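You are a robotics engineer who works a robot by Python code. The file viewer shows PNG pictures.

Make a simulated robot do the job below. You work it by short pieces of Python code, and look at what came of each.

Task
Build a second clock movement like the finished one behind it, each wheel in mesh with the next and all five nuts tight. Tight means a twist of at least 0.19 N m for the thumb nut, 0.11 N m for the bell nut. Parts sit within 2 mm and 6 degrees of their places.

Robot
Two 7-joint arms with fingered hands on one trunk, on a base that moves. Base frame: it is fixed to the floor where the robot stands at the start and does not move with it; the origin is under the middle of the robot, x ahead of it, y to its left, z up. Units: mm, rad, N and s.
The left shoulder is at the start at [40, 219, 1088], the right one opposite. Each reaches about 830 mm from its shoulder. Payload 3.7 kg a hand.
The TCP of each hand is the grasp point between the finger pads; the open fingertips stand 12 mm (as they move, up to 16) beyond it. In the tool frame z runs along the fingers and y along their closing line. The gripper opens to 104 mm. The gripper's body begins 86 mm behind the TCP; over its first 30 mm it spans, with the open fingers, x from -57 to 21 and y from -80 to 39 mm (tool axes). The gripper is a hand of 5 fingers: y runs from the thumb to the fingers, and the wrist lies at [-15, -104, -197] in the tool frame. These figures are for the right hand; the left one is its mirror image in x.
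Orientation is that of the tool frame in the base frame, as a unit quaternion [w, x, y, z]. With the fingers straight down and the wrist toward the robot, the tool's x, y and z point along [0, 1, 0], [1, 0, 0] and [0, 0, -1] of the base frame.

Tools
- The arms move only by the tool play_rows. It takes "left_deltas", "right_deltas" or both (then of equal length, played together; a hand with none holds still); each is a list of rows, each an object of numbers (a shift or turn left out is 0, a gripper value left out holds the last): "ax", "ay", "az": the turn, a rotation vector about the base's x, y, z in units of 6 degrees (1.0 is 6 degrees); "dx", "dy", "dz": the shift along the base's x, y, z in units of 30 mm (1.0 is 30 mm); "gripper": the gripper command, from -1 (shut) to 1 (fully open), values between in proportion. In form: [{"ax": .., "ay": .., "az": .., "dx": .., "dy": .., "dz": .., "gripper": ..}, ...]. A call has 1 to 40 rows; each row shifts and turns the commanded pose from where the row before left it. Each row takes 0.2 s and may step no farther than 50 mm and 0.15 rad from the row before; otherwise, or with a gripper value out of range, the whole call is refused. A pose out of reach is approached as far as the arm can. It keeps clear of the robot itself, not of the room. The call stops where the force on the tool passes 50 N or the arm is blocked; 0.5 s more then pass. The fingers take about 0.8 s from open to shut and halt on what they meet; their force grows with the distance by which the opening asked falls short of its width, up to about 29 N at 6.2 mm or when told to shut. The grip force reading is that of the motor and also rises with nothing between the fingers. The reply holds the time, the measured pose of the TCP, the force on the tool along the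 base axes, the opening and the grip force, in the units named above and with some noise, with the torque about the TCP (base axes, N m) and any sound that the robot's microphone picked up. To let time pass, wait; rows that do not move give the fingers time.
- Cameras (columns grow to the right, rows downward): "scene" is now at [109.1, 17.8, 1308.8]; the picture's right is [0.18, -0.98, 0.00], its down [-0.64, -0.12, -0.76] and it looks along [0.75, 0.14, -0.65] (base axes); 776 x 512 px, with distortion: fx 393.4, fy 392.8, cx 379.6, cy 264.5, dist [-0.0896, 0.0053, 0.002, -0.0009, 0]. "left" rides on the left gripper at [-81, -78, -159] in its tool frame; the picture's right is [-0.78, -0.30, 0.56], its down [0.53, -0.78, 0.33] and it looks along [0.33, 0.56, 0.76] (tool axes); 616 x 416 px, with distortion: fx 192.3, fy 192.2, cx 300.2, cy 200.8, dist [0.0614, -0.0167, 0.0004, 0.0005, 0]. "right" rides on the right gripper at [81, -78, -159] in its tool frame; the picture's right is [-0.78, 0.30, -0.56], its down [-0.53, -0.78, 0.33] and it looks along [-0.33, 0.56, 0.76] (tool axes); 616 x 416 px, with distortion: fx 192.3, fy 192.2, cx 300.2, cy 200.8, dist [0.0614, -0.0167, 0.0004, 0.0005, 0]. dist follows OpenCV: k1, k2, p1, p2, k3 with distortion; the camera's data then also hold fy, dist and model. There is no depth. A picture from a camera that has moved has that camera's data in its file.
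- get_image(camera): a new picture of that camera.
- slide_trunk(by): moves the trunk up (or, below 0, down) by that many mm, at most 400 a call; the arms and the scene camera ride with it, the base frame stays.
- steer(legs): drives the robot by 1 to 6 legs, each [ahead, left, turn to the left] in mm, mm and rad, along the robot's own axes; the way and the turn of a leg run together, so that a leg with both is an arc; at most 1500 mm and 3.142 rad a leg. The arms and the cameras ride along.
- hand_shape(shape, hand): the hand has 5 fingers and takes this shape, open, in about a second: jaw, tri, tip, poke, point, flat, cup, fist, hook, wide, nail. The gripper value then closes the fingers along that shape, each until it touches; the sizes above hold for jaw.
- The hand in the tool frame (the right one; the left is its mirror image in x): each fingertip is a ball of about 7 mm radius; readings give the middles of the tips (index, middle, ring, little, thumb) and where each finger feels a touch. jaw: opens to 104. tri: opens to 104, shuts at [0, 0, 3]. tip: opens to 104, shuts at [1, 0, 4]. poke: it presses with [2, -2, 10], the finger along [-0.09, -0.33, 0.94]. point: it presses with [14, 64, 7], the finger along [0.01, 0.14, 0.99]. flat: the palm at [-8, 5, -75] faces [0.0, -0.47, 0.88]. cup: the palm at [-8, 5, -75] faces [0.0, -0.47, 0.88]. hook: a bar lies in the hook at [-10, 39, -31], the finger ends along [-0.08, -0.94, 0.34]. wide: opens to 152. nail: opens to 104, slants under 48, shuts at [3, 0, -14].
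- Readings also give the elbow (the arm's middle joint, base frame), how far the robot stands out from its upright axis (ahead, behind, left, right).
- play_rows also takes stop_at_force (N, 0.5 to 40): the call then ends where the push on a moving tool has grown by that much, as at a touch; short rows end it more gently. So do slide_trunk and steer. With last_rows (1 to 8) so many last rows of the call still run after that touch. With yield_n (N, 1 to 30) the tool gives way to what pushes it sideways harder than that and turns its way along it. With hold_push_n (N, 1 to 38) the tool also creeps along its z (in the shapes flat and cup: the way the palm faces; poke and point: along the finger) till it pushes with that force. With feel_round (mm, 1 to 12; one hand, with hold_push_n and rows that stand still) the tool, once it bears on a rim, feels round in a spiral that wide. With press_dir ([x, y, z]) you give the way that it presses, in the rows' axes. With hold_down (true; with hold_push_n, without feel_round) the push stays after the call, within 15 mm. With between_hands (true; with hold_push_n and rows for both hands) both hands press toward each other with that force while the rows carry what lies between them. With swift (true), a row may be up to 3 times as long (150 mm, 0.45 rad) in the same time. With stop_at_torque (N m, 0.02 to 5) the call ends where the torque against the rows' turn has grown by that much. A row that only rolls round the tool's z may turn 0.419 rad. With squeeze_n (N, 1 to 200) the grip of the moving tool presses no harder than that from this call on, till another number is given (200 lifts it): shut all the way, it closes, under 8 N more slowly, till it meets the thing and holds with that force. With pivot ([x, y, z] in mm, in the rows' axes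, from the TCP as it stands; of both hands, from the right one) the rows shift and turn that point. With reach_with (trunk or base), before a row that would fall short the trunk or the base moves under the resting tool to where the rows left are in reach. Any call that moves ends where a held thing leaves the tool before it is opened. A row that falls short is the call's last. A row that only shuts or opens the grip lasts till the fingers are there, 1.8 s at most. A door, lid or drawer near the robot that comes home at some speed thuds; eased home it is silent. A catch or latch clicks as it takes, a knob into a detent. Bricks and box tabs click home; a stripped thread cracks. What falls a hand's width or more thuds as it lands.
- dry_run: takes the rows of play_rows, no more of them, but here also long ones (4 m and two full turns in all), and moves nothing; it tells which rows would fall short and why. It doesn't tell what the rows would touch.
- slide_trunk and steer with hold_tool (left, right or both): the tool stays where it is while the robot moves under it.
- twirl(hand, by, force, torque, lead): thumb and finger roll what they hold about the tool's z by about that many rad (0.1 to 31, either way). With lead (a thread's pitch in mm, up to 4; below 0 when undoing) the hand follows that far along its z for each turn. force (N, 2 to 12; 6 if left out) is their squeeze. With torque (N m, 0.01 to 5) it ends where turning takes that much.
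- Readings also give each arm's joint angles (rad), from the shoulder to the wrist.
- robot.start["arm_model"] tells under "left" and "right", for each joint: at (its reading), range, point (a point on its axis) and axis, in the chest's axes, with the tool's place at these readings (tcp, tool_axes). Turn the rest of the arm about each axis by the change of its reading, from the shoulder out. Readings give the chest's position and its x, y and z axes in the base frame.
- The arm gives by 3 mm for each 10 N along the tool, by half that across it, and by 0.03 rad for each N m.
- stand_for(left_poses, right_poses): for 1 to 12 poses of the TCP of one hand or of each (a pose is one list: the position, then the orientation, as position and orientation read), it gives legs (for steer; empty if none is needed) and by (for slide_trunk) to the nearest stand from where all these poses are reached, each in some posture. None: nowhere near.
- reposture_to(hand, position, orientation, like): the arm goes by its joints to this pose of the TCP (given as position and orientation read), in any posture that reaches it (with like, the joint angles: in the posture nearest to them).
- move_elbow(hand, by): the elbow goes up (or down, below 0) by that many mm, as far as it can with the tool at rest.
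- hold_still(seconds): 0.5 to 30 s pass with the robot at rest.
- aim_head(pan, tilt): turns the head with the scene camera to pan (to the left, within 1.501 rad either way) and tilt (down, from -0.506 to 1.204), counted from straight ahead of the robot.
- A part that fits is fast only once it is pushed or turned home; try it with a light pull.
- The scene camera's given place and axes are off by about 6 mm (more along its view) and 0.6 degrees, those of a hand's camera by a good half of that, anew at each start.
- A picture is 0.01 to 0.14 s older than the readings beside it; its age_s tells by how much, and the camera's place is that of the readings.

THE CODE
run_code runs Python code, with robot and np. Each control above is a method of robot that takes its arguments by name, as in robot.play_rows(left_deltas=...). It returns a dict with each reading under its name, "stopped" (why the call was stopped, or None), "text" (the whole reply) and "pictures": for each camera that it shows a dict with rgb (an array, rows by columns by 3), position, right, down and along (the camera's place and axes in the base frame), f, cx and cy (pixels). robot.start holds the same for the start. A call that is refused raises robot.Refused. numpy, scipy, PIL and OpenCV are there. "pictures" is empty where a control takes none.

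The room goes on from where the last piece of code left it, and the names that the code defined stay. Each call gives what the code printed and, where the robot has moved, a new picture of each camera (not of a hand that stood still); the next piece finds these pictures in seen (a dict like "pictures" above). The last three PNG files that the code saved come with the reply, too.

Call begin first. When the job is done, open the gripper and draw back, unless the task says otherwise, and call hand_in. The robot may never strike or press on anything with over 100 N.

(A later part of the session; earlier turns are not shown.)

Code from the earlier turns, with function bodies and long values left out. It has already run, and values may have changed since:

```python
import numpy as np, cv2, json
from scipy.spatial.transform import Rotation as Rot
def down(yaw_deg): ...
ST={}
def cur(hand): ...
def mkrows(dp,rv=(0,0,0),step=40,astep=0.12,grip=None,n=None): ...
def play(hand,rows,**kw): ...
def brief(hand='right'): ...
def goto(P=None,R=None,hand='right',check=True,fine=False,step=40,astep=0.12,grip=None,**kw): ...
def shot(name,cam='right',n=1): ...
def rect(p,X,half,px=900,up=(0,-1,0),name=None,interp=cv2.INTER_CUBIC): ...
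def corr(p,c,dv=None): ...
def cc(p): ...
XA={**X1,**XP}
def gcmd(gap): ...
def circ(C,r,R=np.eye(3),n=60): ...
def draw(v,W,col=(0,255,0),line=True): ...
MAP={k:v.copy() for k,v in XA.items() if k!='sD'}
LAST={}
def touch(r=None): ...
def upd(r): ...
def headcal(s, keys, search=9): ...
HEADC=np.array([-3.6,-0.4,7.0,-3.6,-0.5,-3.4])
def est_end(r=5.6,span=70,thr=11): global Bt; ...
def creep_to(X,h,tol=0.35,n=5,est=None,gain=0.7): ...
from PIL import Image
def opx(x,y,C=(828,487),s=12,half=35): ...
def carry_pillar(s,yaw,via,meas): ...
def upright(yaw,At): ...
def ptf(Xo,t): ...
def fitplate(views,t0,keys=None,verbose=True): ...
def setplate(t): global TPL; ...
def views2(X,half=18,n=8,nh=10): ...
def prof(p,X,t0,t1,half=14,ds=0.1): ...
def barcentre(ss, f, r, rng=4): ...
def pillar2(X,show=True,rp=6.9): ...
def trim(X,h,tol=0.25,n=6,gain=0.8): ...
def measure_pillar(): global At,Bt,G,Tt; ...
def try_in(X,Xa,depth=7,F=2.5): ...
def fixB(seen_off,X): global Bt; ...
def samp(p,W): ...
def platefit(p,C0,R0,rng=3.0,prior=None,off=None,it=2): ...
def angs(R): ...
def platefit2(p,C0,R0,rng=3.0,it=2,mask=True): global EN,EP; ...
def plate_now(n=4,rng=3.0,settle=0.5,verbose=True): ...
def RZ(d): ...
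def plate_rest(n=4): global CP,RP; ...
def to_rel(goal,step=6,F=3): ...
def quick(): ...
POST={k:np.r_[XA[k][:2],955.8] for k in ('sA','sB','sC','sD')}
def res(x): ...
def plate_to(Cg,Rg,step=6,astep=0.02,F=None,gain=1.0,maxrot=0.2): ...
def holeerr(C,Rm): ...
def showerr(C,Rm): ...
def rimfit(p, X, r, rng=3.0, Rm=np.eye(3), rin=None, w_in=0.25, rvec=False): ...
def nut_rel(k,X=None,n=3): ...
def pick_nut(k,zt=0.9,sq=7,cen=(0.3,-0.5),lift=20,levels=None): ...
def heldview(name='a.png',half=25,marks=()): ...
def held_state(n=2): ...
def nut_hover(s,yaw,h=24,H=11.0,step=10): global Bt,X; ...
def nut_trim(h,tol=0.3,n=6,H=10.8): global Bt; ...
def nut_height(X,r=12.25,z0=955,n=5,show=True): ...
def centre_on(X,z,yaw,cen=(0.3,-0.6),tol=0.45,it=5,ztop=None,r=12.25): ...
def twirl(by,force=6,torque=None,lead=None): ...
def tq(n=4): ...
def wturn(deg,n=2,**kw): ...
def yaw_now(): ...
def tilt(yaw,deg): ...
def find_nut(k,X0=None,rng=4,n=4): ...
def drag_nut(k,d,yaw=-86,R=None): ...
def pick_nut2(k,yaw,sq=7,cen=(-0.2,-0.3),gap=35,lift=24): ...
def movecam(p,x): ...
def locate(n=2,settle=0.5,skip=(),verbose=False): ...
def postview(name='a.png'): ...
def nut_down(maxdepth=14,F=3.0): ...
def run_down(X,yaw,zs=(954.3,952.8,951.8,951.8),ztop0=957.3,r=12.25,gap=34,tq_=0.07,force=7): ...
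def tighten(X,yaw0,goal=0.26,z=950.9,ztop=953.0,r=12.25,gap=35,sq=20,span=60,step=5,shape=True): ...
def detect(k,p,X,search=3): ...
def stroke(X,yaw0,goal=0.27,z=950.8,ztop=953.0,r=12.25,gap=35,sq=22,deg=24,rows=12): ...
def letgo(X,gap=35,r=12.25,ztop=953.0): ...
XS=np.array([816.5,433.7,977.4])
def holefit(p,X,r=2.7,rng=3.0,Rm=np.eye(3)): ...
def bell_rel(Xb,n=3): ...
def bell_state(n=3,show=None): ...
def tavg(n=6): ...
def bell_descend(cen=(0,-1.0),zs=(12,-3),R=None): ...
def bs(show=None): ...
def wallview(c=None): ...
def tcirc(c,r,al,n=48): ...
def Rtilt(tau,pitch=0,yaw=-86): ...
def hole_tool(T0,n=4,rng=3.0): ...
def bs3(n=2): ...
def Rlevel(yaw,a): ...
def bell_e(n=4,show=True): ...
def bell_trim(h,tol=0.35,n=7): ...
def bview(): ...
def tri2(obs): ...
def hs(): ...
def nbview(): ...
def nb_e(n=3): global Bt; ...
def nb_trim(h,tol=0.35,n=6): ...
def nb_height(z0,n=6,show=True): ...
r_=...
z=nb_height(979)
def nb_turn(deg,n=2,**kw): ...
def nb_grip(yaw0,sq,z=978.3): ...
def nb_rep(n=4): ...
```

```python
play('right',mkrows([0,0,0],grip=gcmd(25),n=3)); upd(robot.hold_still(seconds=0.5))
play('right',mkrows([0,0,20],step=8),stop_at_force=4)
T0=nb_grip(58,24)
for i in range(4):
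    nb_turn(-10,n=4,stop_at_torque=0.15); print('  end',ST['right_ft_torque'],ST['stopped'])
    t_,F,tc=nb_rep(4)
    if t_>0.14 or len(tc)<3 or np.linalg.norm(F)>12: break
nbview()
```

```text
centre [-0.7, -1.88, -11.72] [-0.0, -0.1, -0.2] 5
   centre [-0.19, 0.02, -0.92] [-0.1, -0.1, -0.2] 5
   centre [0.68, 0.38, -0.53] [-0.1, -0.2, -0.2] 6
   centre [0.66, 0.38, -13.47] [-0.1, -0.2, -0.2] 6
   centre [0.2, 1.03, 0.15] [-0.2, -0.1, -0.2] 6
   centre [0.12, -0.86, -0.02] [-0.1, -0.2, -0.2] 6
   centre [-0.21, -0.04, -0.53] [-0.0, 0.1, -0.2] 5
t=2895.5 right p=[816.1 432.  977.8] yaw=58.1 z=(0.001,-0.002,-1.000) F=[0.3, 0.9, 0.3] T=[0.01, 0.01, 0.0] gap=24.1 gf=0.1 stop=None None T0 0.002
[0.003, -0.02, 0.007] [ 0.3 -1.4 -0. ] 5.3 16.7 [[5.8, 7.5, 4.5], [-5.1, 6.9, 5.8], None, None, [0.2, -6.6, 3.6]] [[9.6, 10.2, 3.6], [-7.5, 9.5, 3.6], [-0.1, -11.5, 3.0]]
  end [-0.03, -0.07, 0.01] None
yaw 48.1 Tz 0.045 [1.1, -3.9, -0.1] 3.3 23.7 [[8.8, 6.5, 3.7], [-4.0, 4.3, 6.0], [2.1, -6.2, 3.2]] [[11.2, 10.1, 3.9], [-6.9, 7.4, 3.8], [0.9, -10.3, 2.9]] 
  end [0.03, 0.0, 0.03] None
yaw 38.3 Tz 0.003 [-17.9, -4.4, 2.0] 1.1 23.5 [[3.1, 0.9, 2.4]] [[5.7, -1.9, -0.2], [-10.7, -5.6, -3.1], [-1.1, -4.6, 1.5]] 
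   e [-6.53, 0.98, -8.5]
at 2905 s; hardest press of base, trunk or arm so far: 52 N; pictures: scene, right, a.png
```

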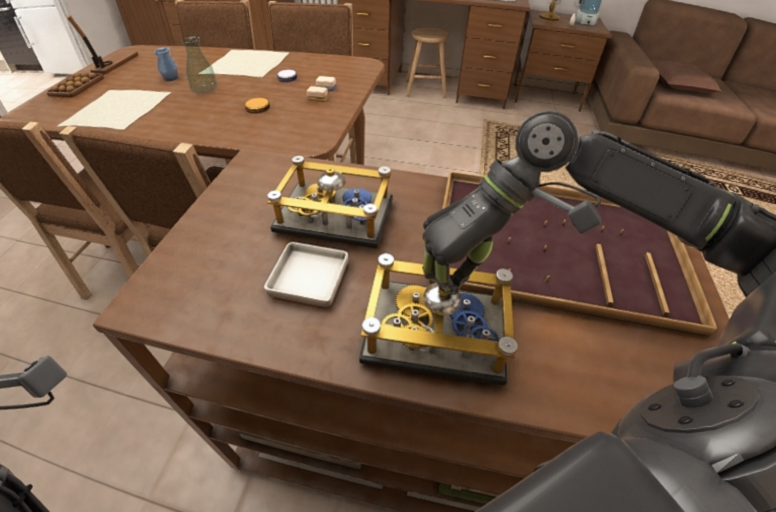

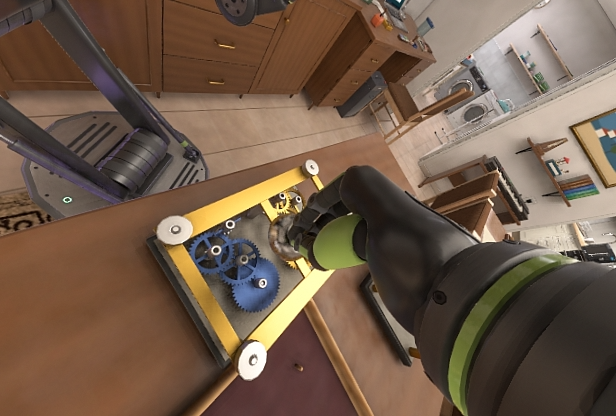

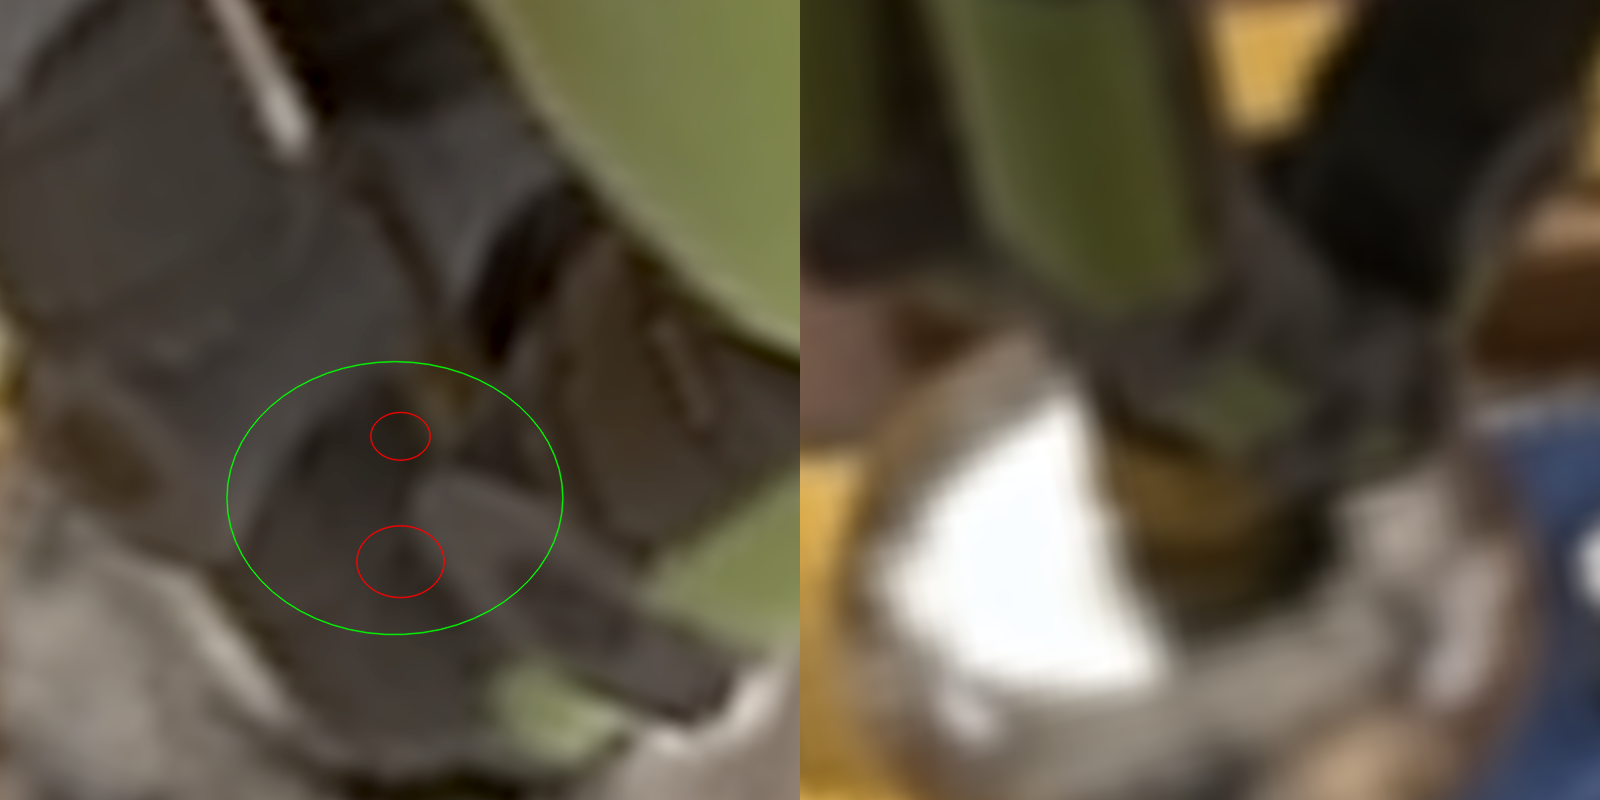

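```python
play('right',mkrows([0,0,0],grip=gcmd(12),n=3)); print(brief(),touch())
play('right',mkrows([0,0,0],grip=gcmd(32),n=4)); upd(robot.hold_still(seconds=0.5)); print(brief(),touch())
play('right',mkrows([0,0,30],step=6),stop_at_force=4); print(brief())
ok=goto([812,425,1010],down(20),step=10,astep=0.1)
locate(n=8,verbose=True); print(list(LAST['ob']))
z=nb_height(979.3)
for s_ in POST:
    Xd,q_=rimfit(LAST['p'],np.r_[POST[s_][:2],953.0],12.25,rng=5); print(s_,np.round(Xd[:2]-POST[s_][:2],1),round(q_,1))
```

```text
t=2908.3 right p=[800.4 425.4 979.6] yaw=37.8 z=(-0.030,-0.012,-0.999) F=[-11.9, -11.5, 6.7] T=[-0.08, -0.05, -0.13] gap=13.3 gf=0.2 stop=None [None, [-6.7, 10.3, 5.2], None, None, None]
t=2911.2 right p=[794.3 420.2 981.8] yaw=37.3 z=(-0.043,-0.023,-0.999) F=[-24.0, -13.1, 5.9] T=[-0.06, 0.03, -0.03] gap=30.2 gf=0.0 stop=None [[3.8, 26.7, 5.3], [-5.1, 18.4, 6.6], None, None, None]
t=2912.2 right p=[796.  417.8 986. ] yaw=37.3 z=(-0.050,-0.024,-0.998) F=[-10.7, -9.5, 6.8] T=[0.0, -0.11, -0.09] gap=34.2 gf=0.1 stop=stopped in row 2 (right hand): the force on the tool changed by as much as was asked; the commanded pose now lies on the row's line, as far along as the tool got
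loc [ 817.3  430.6 1007. ] read [ 815.1  429.8 1007.9] cam [ 817.3  430.6 1007. ] n 0 rms 0.00
[]
   NB top z 983.80 lateral -0.43 q -0.02 loc 0
sA [5.2 2.3] 1.7
sB [3.9 5. ] 1.6
sC [5.1 1.1] 1.5
sD [5.1 4.9] 1.7
at 2915 s; hardest press of base, trunk or arm so far: 52 N; pictures: scene, right, a.png
```

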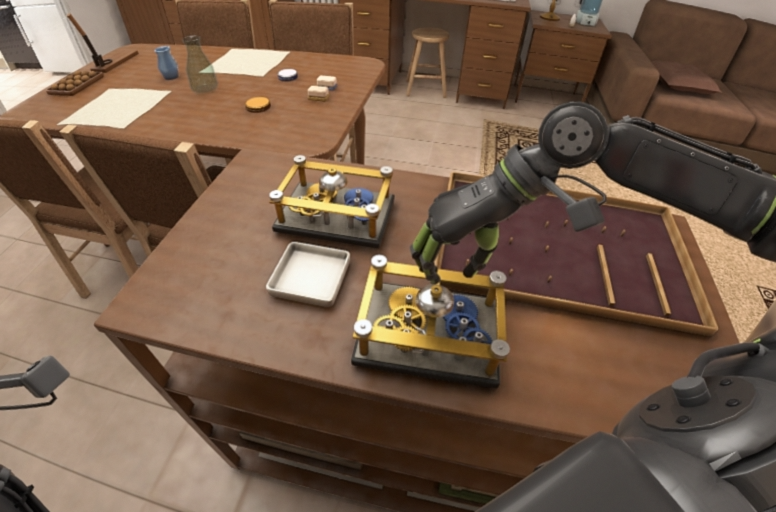

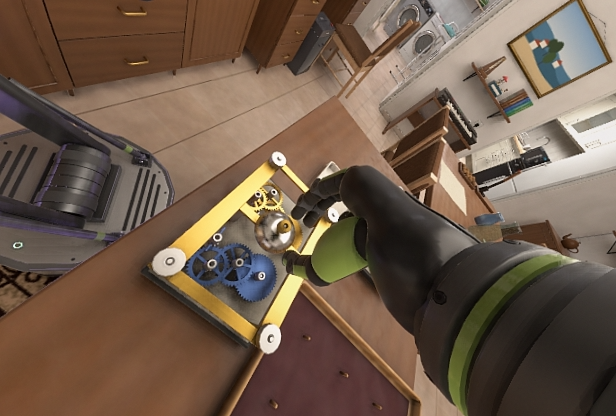

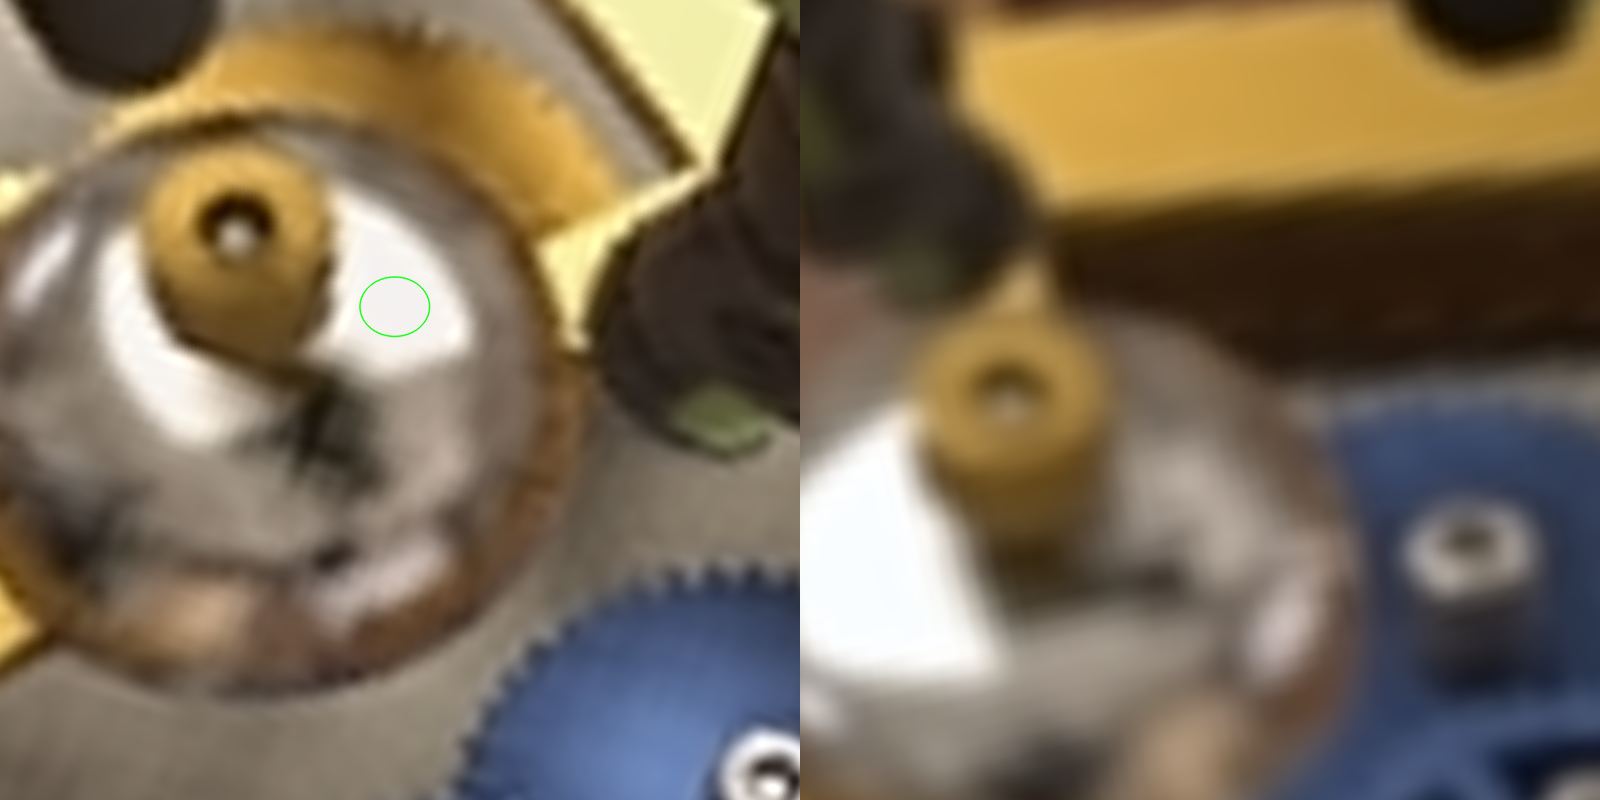

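```python
p=cc(shot('tmp','right',10))
Xd,q_=holefit(p,np.array([831.,440.,979.3]),r=2.7,rng=8); print('NB',Xd,q_)
sh=Xd[:2]-XS[:2]
old=[];new=[]
for s_ in ('sB','sC','sD','sA'):
    Xq,q_=rimfit(p,np.r_[POST[s_][:2]+sh,953.0],12.25,rng=6); print(s_,np.round(Xq[:2]-POST[s_][:2],1),round(q_,1))
    if q_>1.9: old.append(POST[s_][:2]); new.append(Xq[:2])
for k in [k for k in MAP if k.startswith('a_')]:
    d=detect(k,p,MAP[k]+np.r_[sh,0],6)
    if d is not None:
        print(k,np.round(d[2][:2]-MAP[k][:2],1),round(d[1],2))
        if d[1]>0.85: old.append(MAP[k][:2].copy()); new.append(d[2][:2])
old=np.array(old);new=np.array(new)
def rigid(old,new):
    a=old-old.mean(0);b=new-new.mean(0); th=np.arctan2((a[:,0]*b[:,1]-a[:,1]*b[:,0]).sum(),(a*b).sum())
    Rm=np.array([[np.cos(th),-np.sin(th)],[np.sin(th),np.cos(th)]]); t=new.mean(0)-Rm@old.mean(0); return Rm,t,np.degrees(th)
Rm,t,th=rigid(old,new); print('turn',th,'centre shift',Rm@XS[:2]+t-XS[:2],'res',np.round(np.linalg.norm(old@Rm.T+t-new,axis=1),2))
print({k:np.round(v,1).tolist() for k,v in XA.items()} if isinstance(XA,dict) else XA)
```

```text
NB [832.4 441.  979.3] 0.8477925658226013
sB [15.2  7. ] 3.1
sC [14.   7.2] 3.7
sD [14.8  7.5] 3.5
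sA [13.8  6.9] 2.3
a_G2 [11.1  9.3] 0.92
a_B2 [14.1  7.5] 0.98
a_G3 [14.8  7.5] 0.96
a_B3 [14.3  7.5] 0.93
a_G4 [15.1  7.5] 0.97
a_FLY [14.6  7.4] 0.98
turn -0.15945051955562992 centre shift [14.1  7.5] res [0.9 0.5 0.6 0.4 3.6 0.2 0.5 0.3 0.8 0.4]
{'ANC': [650.9, 116.1, 915.4], 'B1': [667.4, 33.6, 898.2], 'B2': [713.9, 276.3, 904.7], 'B3': [731.0, 117.0, 910.4], 'BELL': [819.6, 222.7, 885.5], 'FLY': [650.2, 191.3, 916.7], 'G1': [428.4, 96.4, 898.5], 'G2': [807.0, 102.8, 904.5], 'G3': [720.3, 191.6, 910.6], 'G4': [644.1, 271.1, 916.8], 'H1': [583.2, 174.5, 881.6], 'H2': [397.5, 162.1, 881.6], 'H3': [574.6, 300.3, 881.9], 'H4': [389.1, 288.1, 882.0], 'N1': [833.2, 30.6, 880.4], 'N2': [761.4, 307.3, 880.7], 'N3': [543.2, 17.7, 880.1], 'N4': [492.3, 8.4, 880.5], 'NB': [595.7, 29.5, 880.3], 'P1': [612.2, 98.2, 920.5], 'P2': [572.3, 95.1, 920.4], 'P3': [532.5, 92.3, 920.6], 'P4': [492.6, 89.2, 920.7], 'pG1': [858.0, 408.8, 913.8], 'pG2': [850.9, 446.5, 913.6], 'pG3': [871.8, 474.0, 913.6], 'pG4': [843.4, 485.7, 913.4], 'pANC': [812.7, 481.5, 913.7], 'pB1': [778.9, 398.1, 913.4], 'pB2': [767.7, 433.0, 913.8], 'pB3': [743.6, 454.9, 914.1], 'pFLY': [764.7, 474.3, 914.4], 'sA': [916.7, 383.5, 955.6], 'sB': [899.7, 508.4, 955.9], 'sC': [732.3, 358.8, 956.1], 'sD': [715.3, 483.8, 956.5], 'pP1': [917.0, 383.2, 955.8], 'pP2': [899.9, 508.1, 955.8], 'pP3': [732.3, 358.8, 955.8], 'pP4': [715.3, 483.8, 955.8]}
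at 2915 s; hardest press of base, trunk or arm so far: 52 N; pictures: none, as the robot has not moved
```

```python
keep=np.linalg.norm(old@Rm.T+t-new,axis=1)<2
Rm,t,th=rigid(old[keep],new[keep]); print(th,Rm@XS[:2]+t-XS[:2])
MAPF={k:MAP.pop(k) for k in list(MAP) if k.startswith('f_')}
mv=lambda X_: np.r_[Rm@np.array(X_[:2])+t,X_[2]]
for k in list(MAP): MAP[k]=mv(MAP[k])
for k in POST: POST[k]=mv(POST[k])
XS=mv(XS); X=XS.copy(); A_G2=MAP.pop('a_G2')
for nm,s_ in (('r_B','sB'),('r_D','sD'),('r_C','sC')): MAP[nm]=np.r_[POST[s_][:2],953.0]
locate(n=6,verbose=True); print(list(LAST['ob']),XS)
upd(robot.hand_shape(shape='tip',hand='right'))
def pinch(yaw0,sq,z=978.3,cen=(0.0,-0.4)):
    play('right',mkrows([0,0,0],grip=gcmd(26),n=3))
    assert goto(np.r_[XS[:2],z+26],down(yaw0),astep=0.1)
    centre_on(XS,z+10,yaw0,cen=cen,tol=0.7,it=3)
    centre_on(XS,z,yaw0,cen=cen,tol=0.4,it=5)
    print(brief(),touch(),[ST['right_fingertips'][j] for j in (0,4)])
    play('right',mkrows([0,0,0],grip=-1,n=1),squeeze_n=sq)
    return nb_rep(4)
pinch(50,10); nbview()
```

```text
-0.22111214227049641 [14.5  7.3]
loc [ 817.8  430.7 1006.1] read [ 815.3  429.9 1007.9] cam [ 817.4  430.7 1006.9] n 7 rms 0.16
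['a_B2', 'a_G3', 'a_B3', 'a_G4', 'a_FLY', 'r_C', 'r_B'] [831.  441.  977.4]
   centre [-0.58, -2.56, -15.85] [0.0, -0.3, -0.1] 6
   centre [-1.23, 0.3, 0.22] [-0.1, -0.3, -0.1] 6
   centre [0.29, 0.73, 0.21] [-0.1, -0.3, -0.1] 6
   centre [0.27, -0.59, -9.92] [0.1, -0.2, -0.1] 6
   centre [0.07, 0.21, -1.21] [-0.0, -0.2, -0.1] 6
   centre [-0.26, -0.23, -0.28] [0.0, -0.3, -0.1] 5
t=2926.3 right p=[828.6 439.6 979.1] yaw=50.1 z=(-0.003,-0.001,-1.000) F=[0.3, -0.1, 0.2] T=[0.0, 0.01, -0.04] gap=27.0 gf=0.1 stop=None None [[-0.6, 20.0, 4.3], [0.0, -20.8, 2.4]]
yaw 50.1 Tz -0.008 [-0.1, 1.6, 0.2] 11.0 10.0 [[0.5, 9.9, 3.7], [-1.8, -6.6, 3.9]] [[1.0, 12.7, 4.6], [-7.6, -3.8, -59.7], [0.5, -13.3, 3.5]] 
   e [2.16, 3.51, -8.32]
at 2930 s; hardest press of base, trunk or arm so far: 52 N; pictures: scene, right, a.png
```

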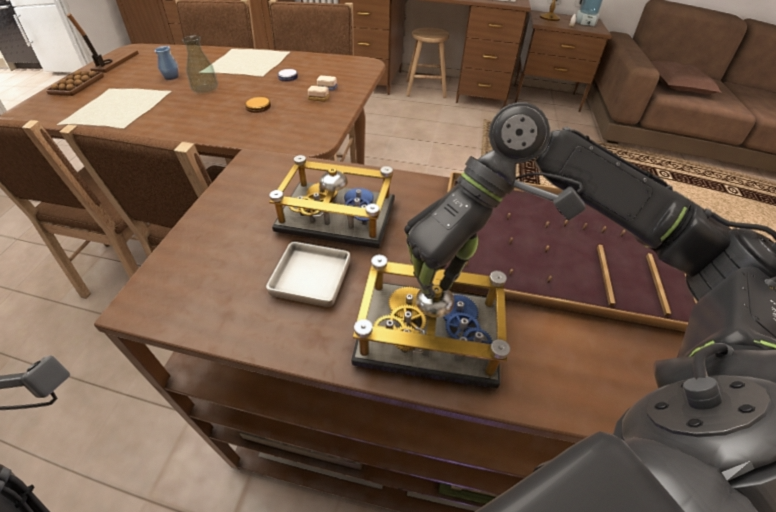

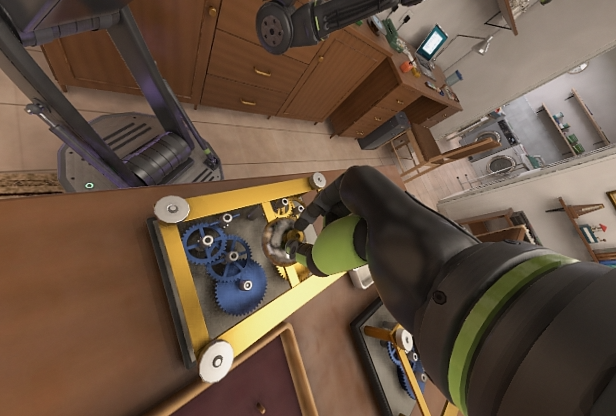

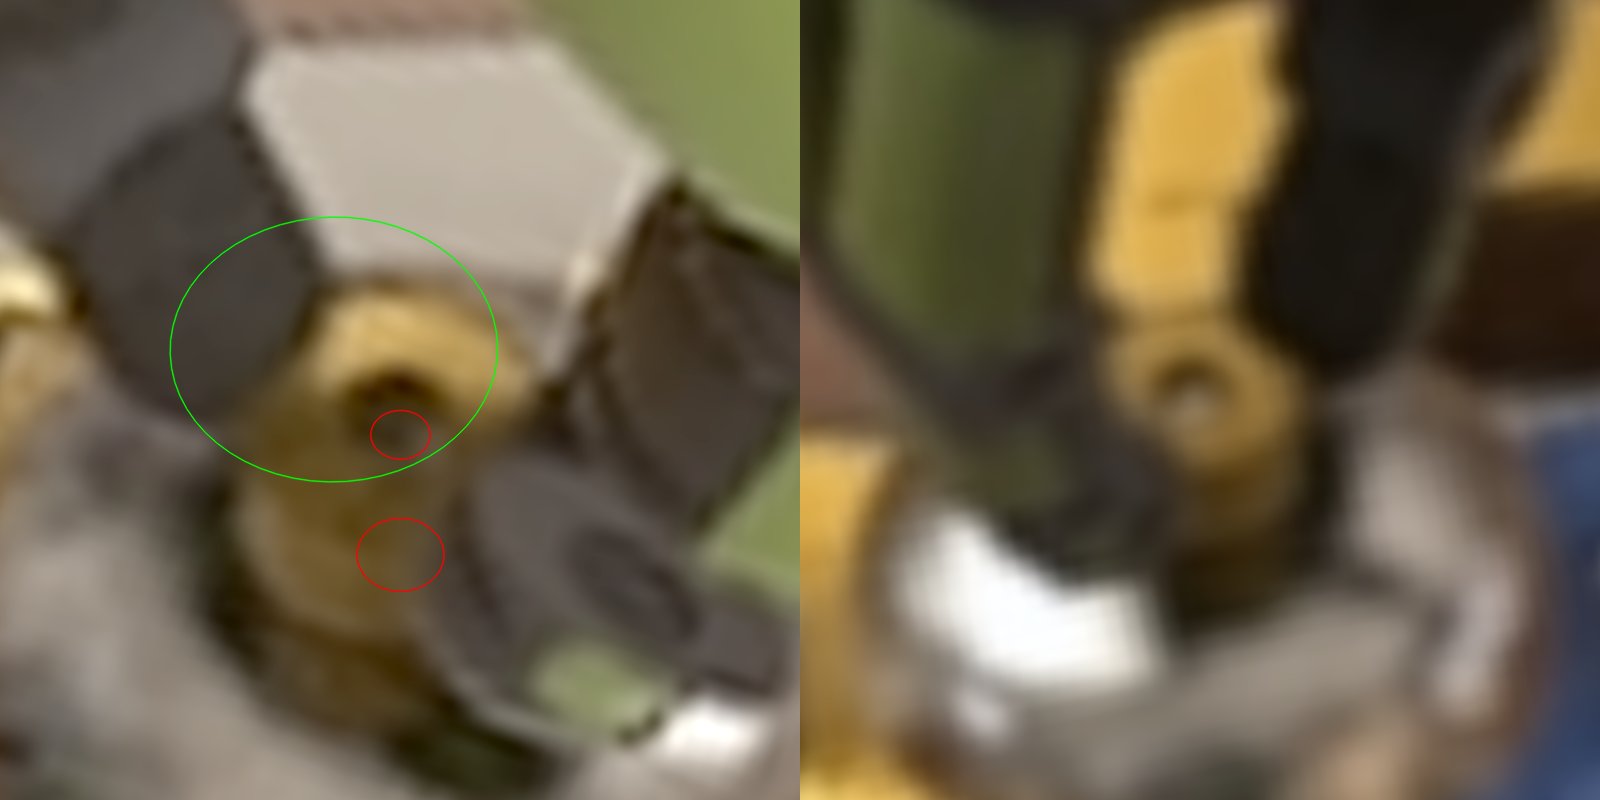

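```python
def guard(F,tc):
    ft=ST['right_fingertips']
    return len(tc)==2 and np.linalg.norm(F)<7 and abs(ft[0][0])<4.5 and abs(ft[4][0])<4.5 and ft[0][1]-ft[4][1]>19
def p_turn(deg,n=2,**kw):
    piv=cur('right')[1]@np.array([0.0,0.2,0])
    play('right',mkrows([0,0,0],[0,0,np.radians(deg)],n=n),pivot=[float(x) for x in piv],**kw)
play('right',mkrows([0,0,0],grip=-1,n=1),squeeze_n=20)
t_,F,tc=nb_rep(4); good=guard(F,tc)
for i in range(6):
    if not good: break
    p_turn(-5,n=2); te=ST['right_ft_torque'][2]
    t_,F,tc=nb_rep(3); print('     end reading',te); good=guard(F,tc)
    if t_>0.14: break
print(good)
if not good: play('right',mkrows([0,0,0],grip=-1,n=1),squeeze_n=5); nb_rep(2)
nbview()
```

```text
yaw 50.2 Tz 0.008 [-0.6, 2.5, 1.1] 10.5 20.3 [[0.2, 7.8, 4.3], [-0.3, -6.7, 3.7]] [[0.9, 11.8, 4.6], [-7.4, -2.6, -59.1], [1.4, -12.0, 2.1]] 
yaw 45.2 Tz 0.020 [-1.2, 3.5, 2.1] 10.4 20.6 [[-0.3, 8.8, 3.8], [-1.1, -6.5, 3.3]] [[0.9, 11.8, 4.6], [-7.4, -2.6, -59.1], [-0.3, -12.8, 1.9]] 
     end reading 0.05
yaw 40.1 Tz 0.027 [-0.4, 1.2, 2.5] 10.4 19.8 [[1.2, 8.2, 4.1], [-0.4, -6.7, 4.4]] [[0.9, 11.8, 4.6], [-7.4, -2.6, -59.1], [-0.3, -12.8, 1.9]] 
     end reading 0.03
yaw 35.2 Tz 0.090 [0.0, 1.2, 2.4] 10.4 19.9 [[1.1, 8.4, 4.7], [-0.2, -6.7, 4.0]] [[0.9, 11.8, 4.6], [-7.4, -2.6, -59.1], [-0.1, -11.6, 2.2]] 
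     end reading 0.05
yaw 30.0 Tz -0.050 [1.7, -0.3, 10.1] 5.9 20.2 [[0.3, 5.9, 9.1], [1.2, -7.7, 8.2]] [[2.1, 6.3, 3.0], [-7.4, -2.6, -59.1], [2.7, -5.2, 1.2]] 
     end reading 0.1
False
yaw 30.1 Tz 0.005 [1.3, 0.4, 10.8] 8.3 5.0 [[0.6, 5.5, 7.9], [0.8, -6.6, 7.8]] [[2.1, 6.3, 3.0], [-8.4, -2.9, -57.8], [2.3, -7.3, 1.1]] 
   e [4.42, 1.54, -3.47]
at 2944 s; hardest press of base, trunk or arm so far: 52 N; pictures: scene, right, a.png
```

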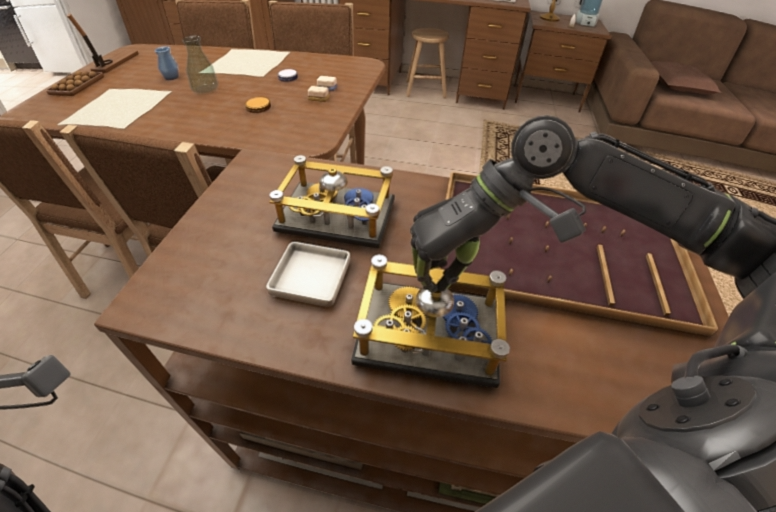

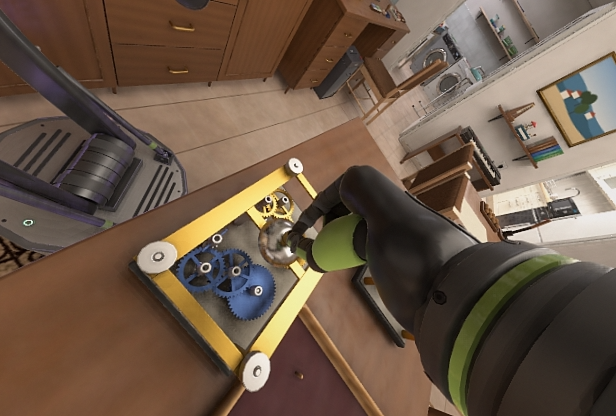

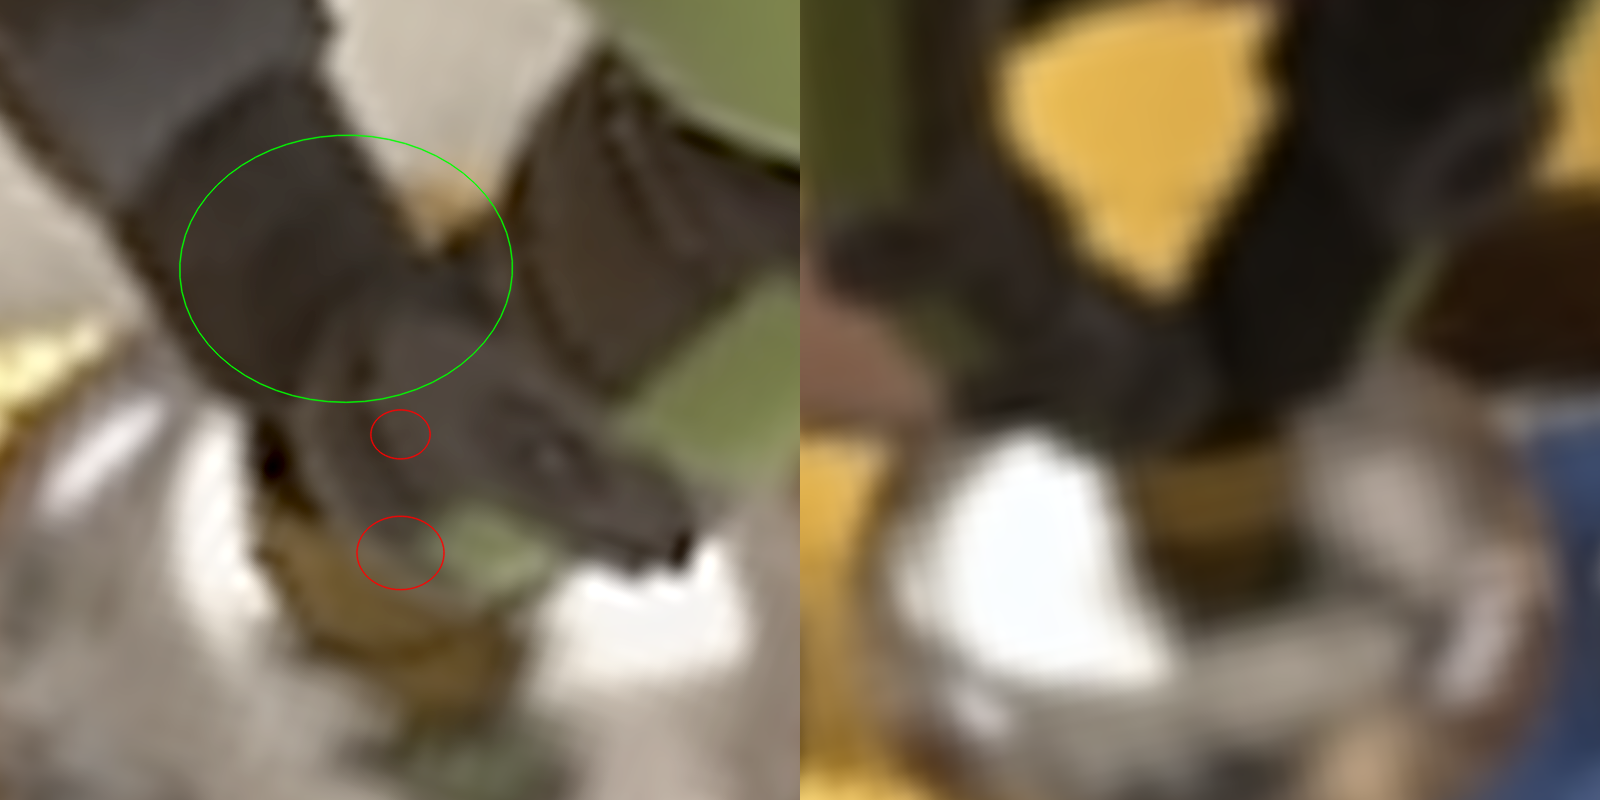

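```python
play('right',mkrows([0,0,14],step=5)); print(brief(),touch())
play('right',mkrows([0,0,18],grip=gcmd(28),step=6))
upd(robot.hand_shape(shape='nail',hand='right'))
play('right',mkrows([0,0,0],grip=gcmd(16),n=5)); tavg(3)
play('right',mkrows([0,0,0],grip=gcmd(28),n=4)); tavg(3)
ok=goto(np.r_[XS[:2],990],down(48),step=8,astep=0.1)
locate(n=6,verbose=True); print(list(LAST['ob']))
v=rect(LAST['p'],XS+[0,0,8],45,800,up=(0,0,1)); s=corr(shot('tmp2','scene',8),np.zeros(6),HEADC); w=rect(s,XS+[0,0,8],45,800,up=(0,0,1))
draw(v,circ(XS,1.5),(255,0,0)); Image.fromarray(np.hstack([v['rgb'],w['rgb']])).save('a.png')
```

```text
t=2945.2 right p=[829.9 439.2 991.5] yaw=30.3 z=(0.001,-0.003,-1.000) F=[0.1, -1.0, -0.1] T=[0.01, 0.0, -0.02] gap=0.0 gf=4.9 stop=stopped in row 3 (right hand): the held thing left the tool; the commanded pose is now the measured one None
  z 1009.3 gap 15.7 gf 0.1 F [-0.1, -0.1, 0.1] 
     idx c[3.7, 14.6, -12.6] -
     thb c[2.2, -15.7, -15.4] -
  z 1009.3 gap 27.9 gf 0.0 F [-0.0, 0.2, -0.0] 
     idx c[2.4, 20.5, -13.4] -
     thb c[2.3, -21.9, -15.4] -
loc [833.2 441.5 989.4] read [831.9 439.7 990.3] cam [832.8 442.2 990.2] n 6 rms 0.12
['a_B2', 'a_G3', 'a_B3', 'a_G4', 'a_FLY', 'r_C']
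at 2956 s; hardest press of base, trunk or arm so far: 52 N; pictures: scene, right, a.png
```

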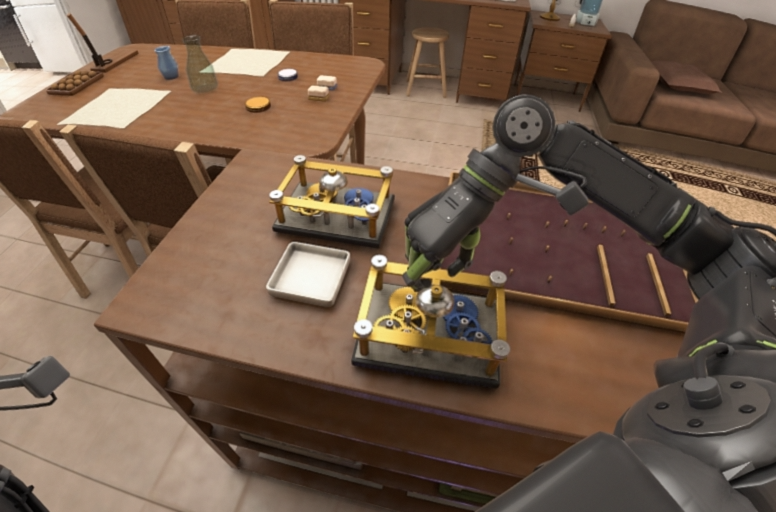

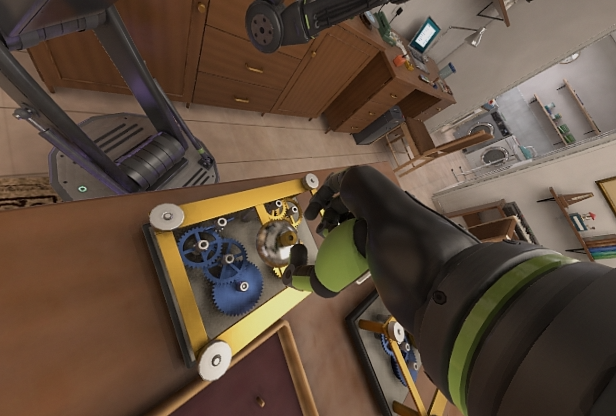

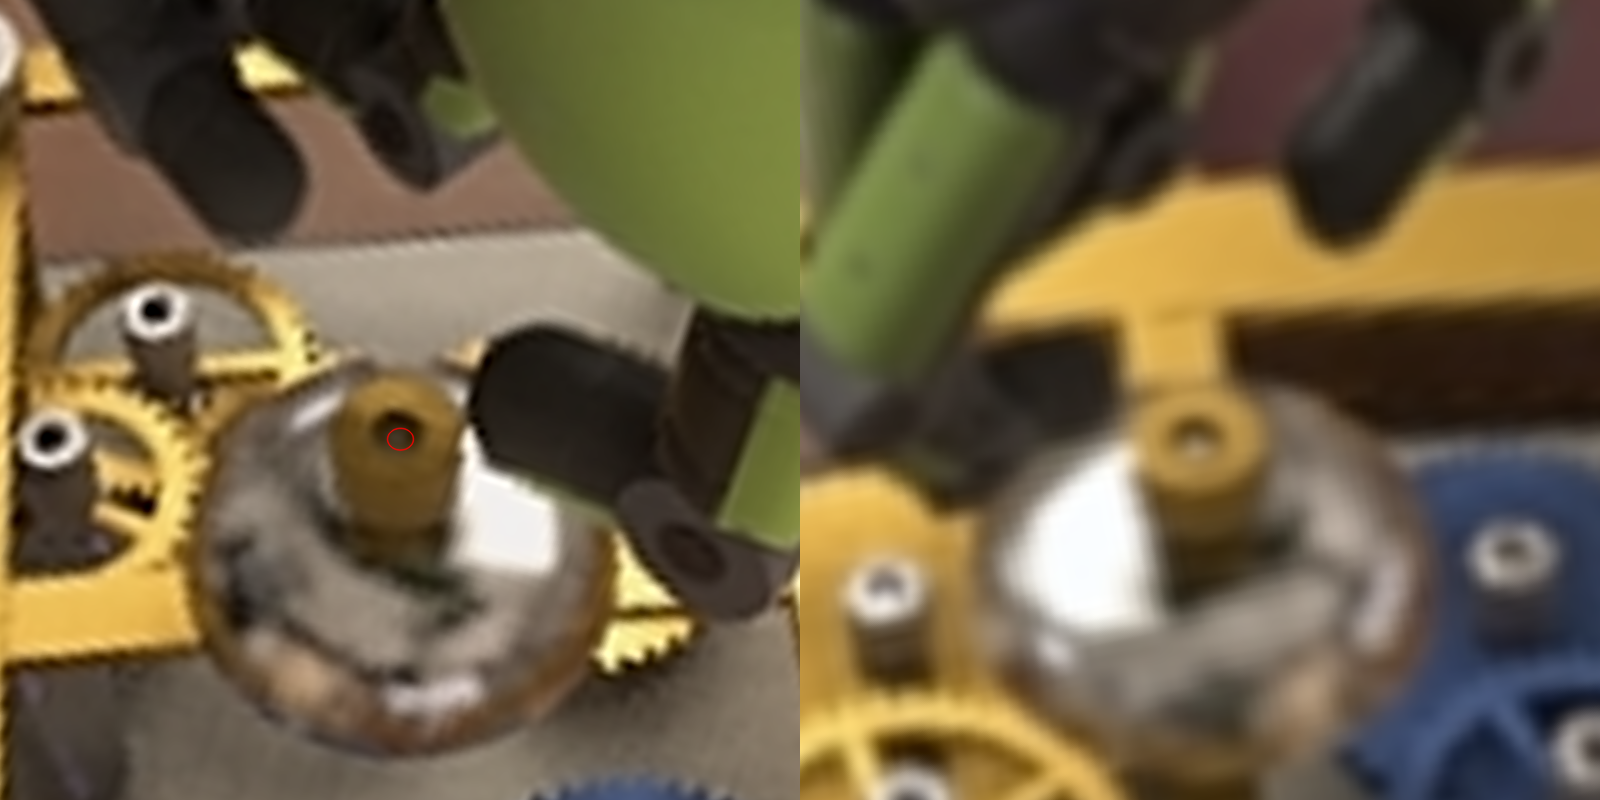

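```python
CN=np.array([3.0,-0.5,-14.0])
def Rn(yaw): return down(yaw)@Rot.from_euler('x',-3.0,degrees=True).as_matrix()
def centre_g(z,R_,cen,tol=0.45,it=5,ztol=0.7):
    for i in range(it):
        locate(n=3)
        e=np.r_[XS[:2],z]-(LAST['P']+LAST['R']@cen)
        rv=Rot.from_matrix(R_@LAST['R'].T).as_rotvec()
        print('   centre',np.round(e,2).tolist(),np.round(np.degrees(rv),1).tolist(),len(LAST['ob']))
        if np.abs(e[:2]).max()<tol and abs(e[2])<ztol and np.linalg.norm(rv)<0.015: return True
        play('right',mkrows(e*(1 if np.linalg.norm(e)>3 else 0.85),rv if np.linalg.norm(rv)>0.01 else (0,0,0),step=5,astep=0.05),stop_at_force=3)
        if ST['stopped']: print(brief(),touch())
    return False
R_=Rn(52); print('thumb-index dz',(R_@np.array([2.2,-15.7,-15.4]))[2]-(R_@np.array([3.7,14.6,-12.6]))[2])
play('right',mkrows([0,0,0],grip=gcmd(24),n=3))
assert goto(np.r_[XS[:2],998]-R_@CN,R_,step=6,astep=0.05)
centre_g(988,R_,CN,tol=0.7,it=3); centre_g(976,R_,CN,tol=0.5)
play('right',mkrows([0,0,-8],n=11),stop_at_force=2.0); print(brief(),touch())
locate(n=3); print('ball centres z',(LAST['P']+LAST['R']@CN))
```

```text
thumb-index dz 1.2103832231516094
   centre [-1.29, -2.12, -9.35] [-0.0, -0.2, 0.3] 6
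   centre [-0.4, 0.06, 0.08] [-0.0, -0.2, 0.3] 6
   centre [-0.45, 0.11, -12.12] [-0.0, -0.2, 0.3] 6
   centre [0.1, 0.18, 0.19] [-0.0, -0.2, 0.2] 6
t=2964.6 right p=[831.2 439.2 956. ] yaw=51.8 z=(0.029,0.041,-0.999) F=[0.4, -0.1, 0.3] T=[-0.03, 0.01, 0.01] gap=23.9 gf=0.1 stop=stopped in row 11 (right hand): the force on the tool changed by as much as was asked; the commanded pose now lies on the row's line, as far along as the tool got None
ball centres z [830.8 441.  969.9]
at 2965 s; hardest press of base, trunk or arm so far: 52 N; pictures: scene, right
```

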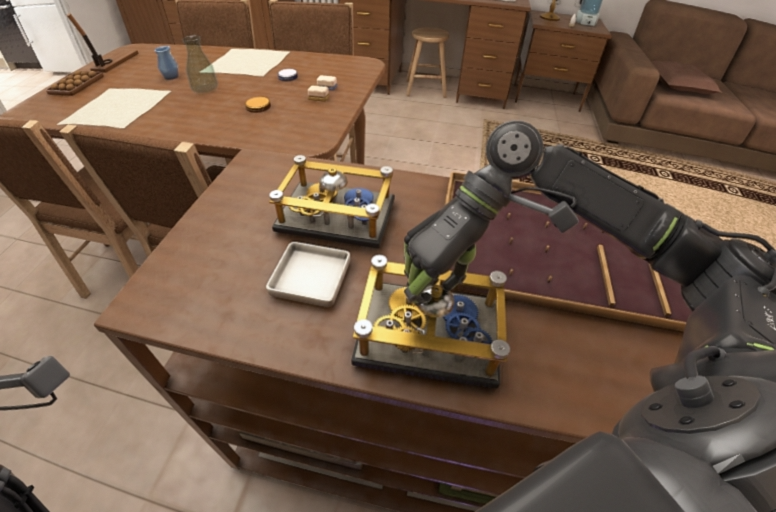

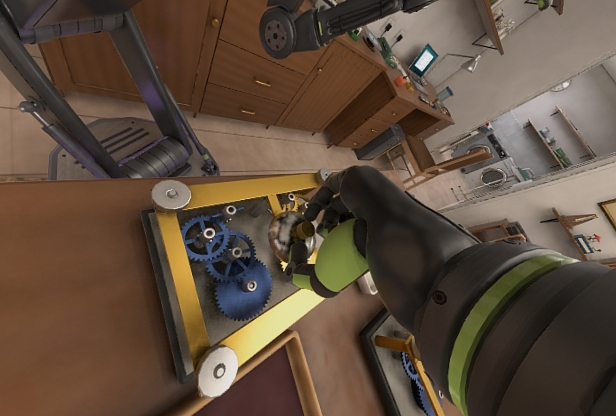

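```python
centre_g(973.2,R_,CN,tol=0.45,ztol=0.5)
T0,F0=tq(6); print('T0',T0,F0)
play('right',mkrows([0,0,0],grip=-1,n=1),squeeze_n=8); tavg(4); print(brief())
play('right',mkrows([0,0,0],grip=-1,n=1),squeeze_n=16); tavg(4)
nbview()
```

```text
centre [0.12, -0.0, 3.36] [-0.0, -0.2, 0.2] 5
   centre [0.34, 0.04, -0.04] [-0.0, -0.2, 0.2] 5
T0 [ 0. -0.  0.] [ 0.2  0.1 -0.1]
  z 960.2 gap 11.6 gf 7.9 F [2.1, 2.5, 0.6] 
     idx c[2.8, 13.2, -13.8] d[-0.7, -5.4, 1.7] |5.7| ang 17 n4
     thb c[3.7, -13.3, -15.6] d[-0.8, 6.1, 0.6] |6.2| ang 6 n4
t=2973.6 right p=[832.3 439.3 960.2] yaw=51.8 z=(0.031,0.040,-0.999) F=[2.0, 2.5, 0.6] T=[-0.04, 0.05, 0.04] gap=11.6 gf=7.9 stop=None
  z 960.8 gap 10.1 gf 16.2 F [2.5, 2.3, 1.2] 
     idx c[7.1, 11.8, -12.8] d[-3.7, -3.6, 3.9] |6.5| ang 37 n4
     thb c[3.7, -13.3, -15.6] d[-1.3, 5.1, 4.1] |6.7| ang 38 n4
   e [4.99, 3.44, -26.69]
at 2977 s; hardest press of base, trunk or arm so far: 52 N; pictures: scene, right, a.png
```

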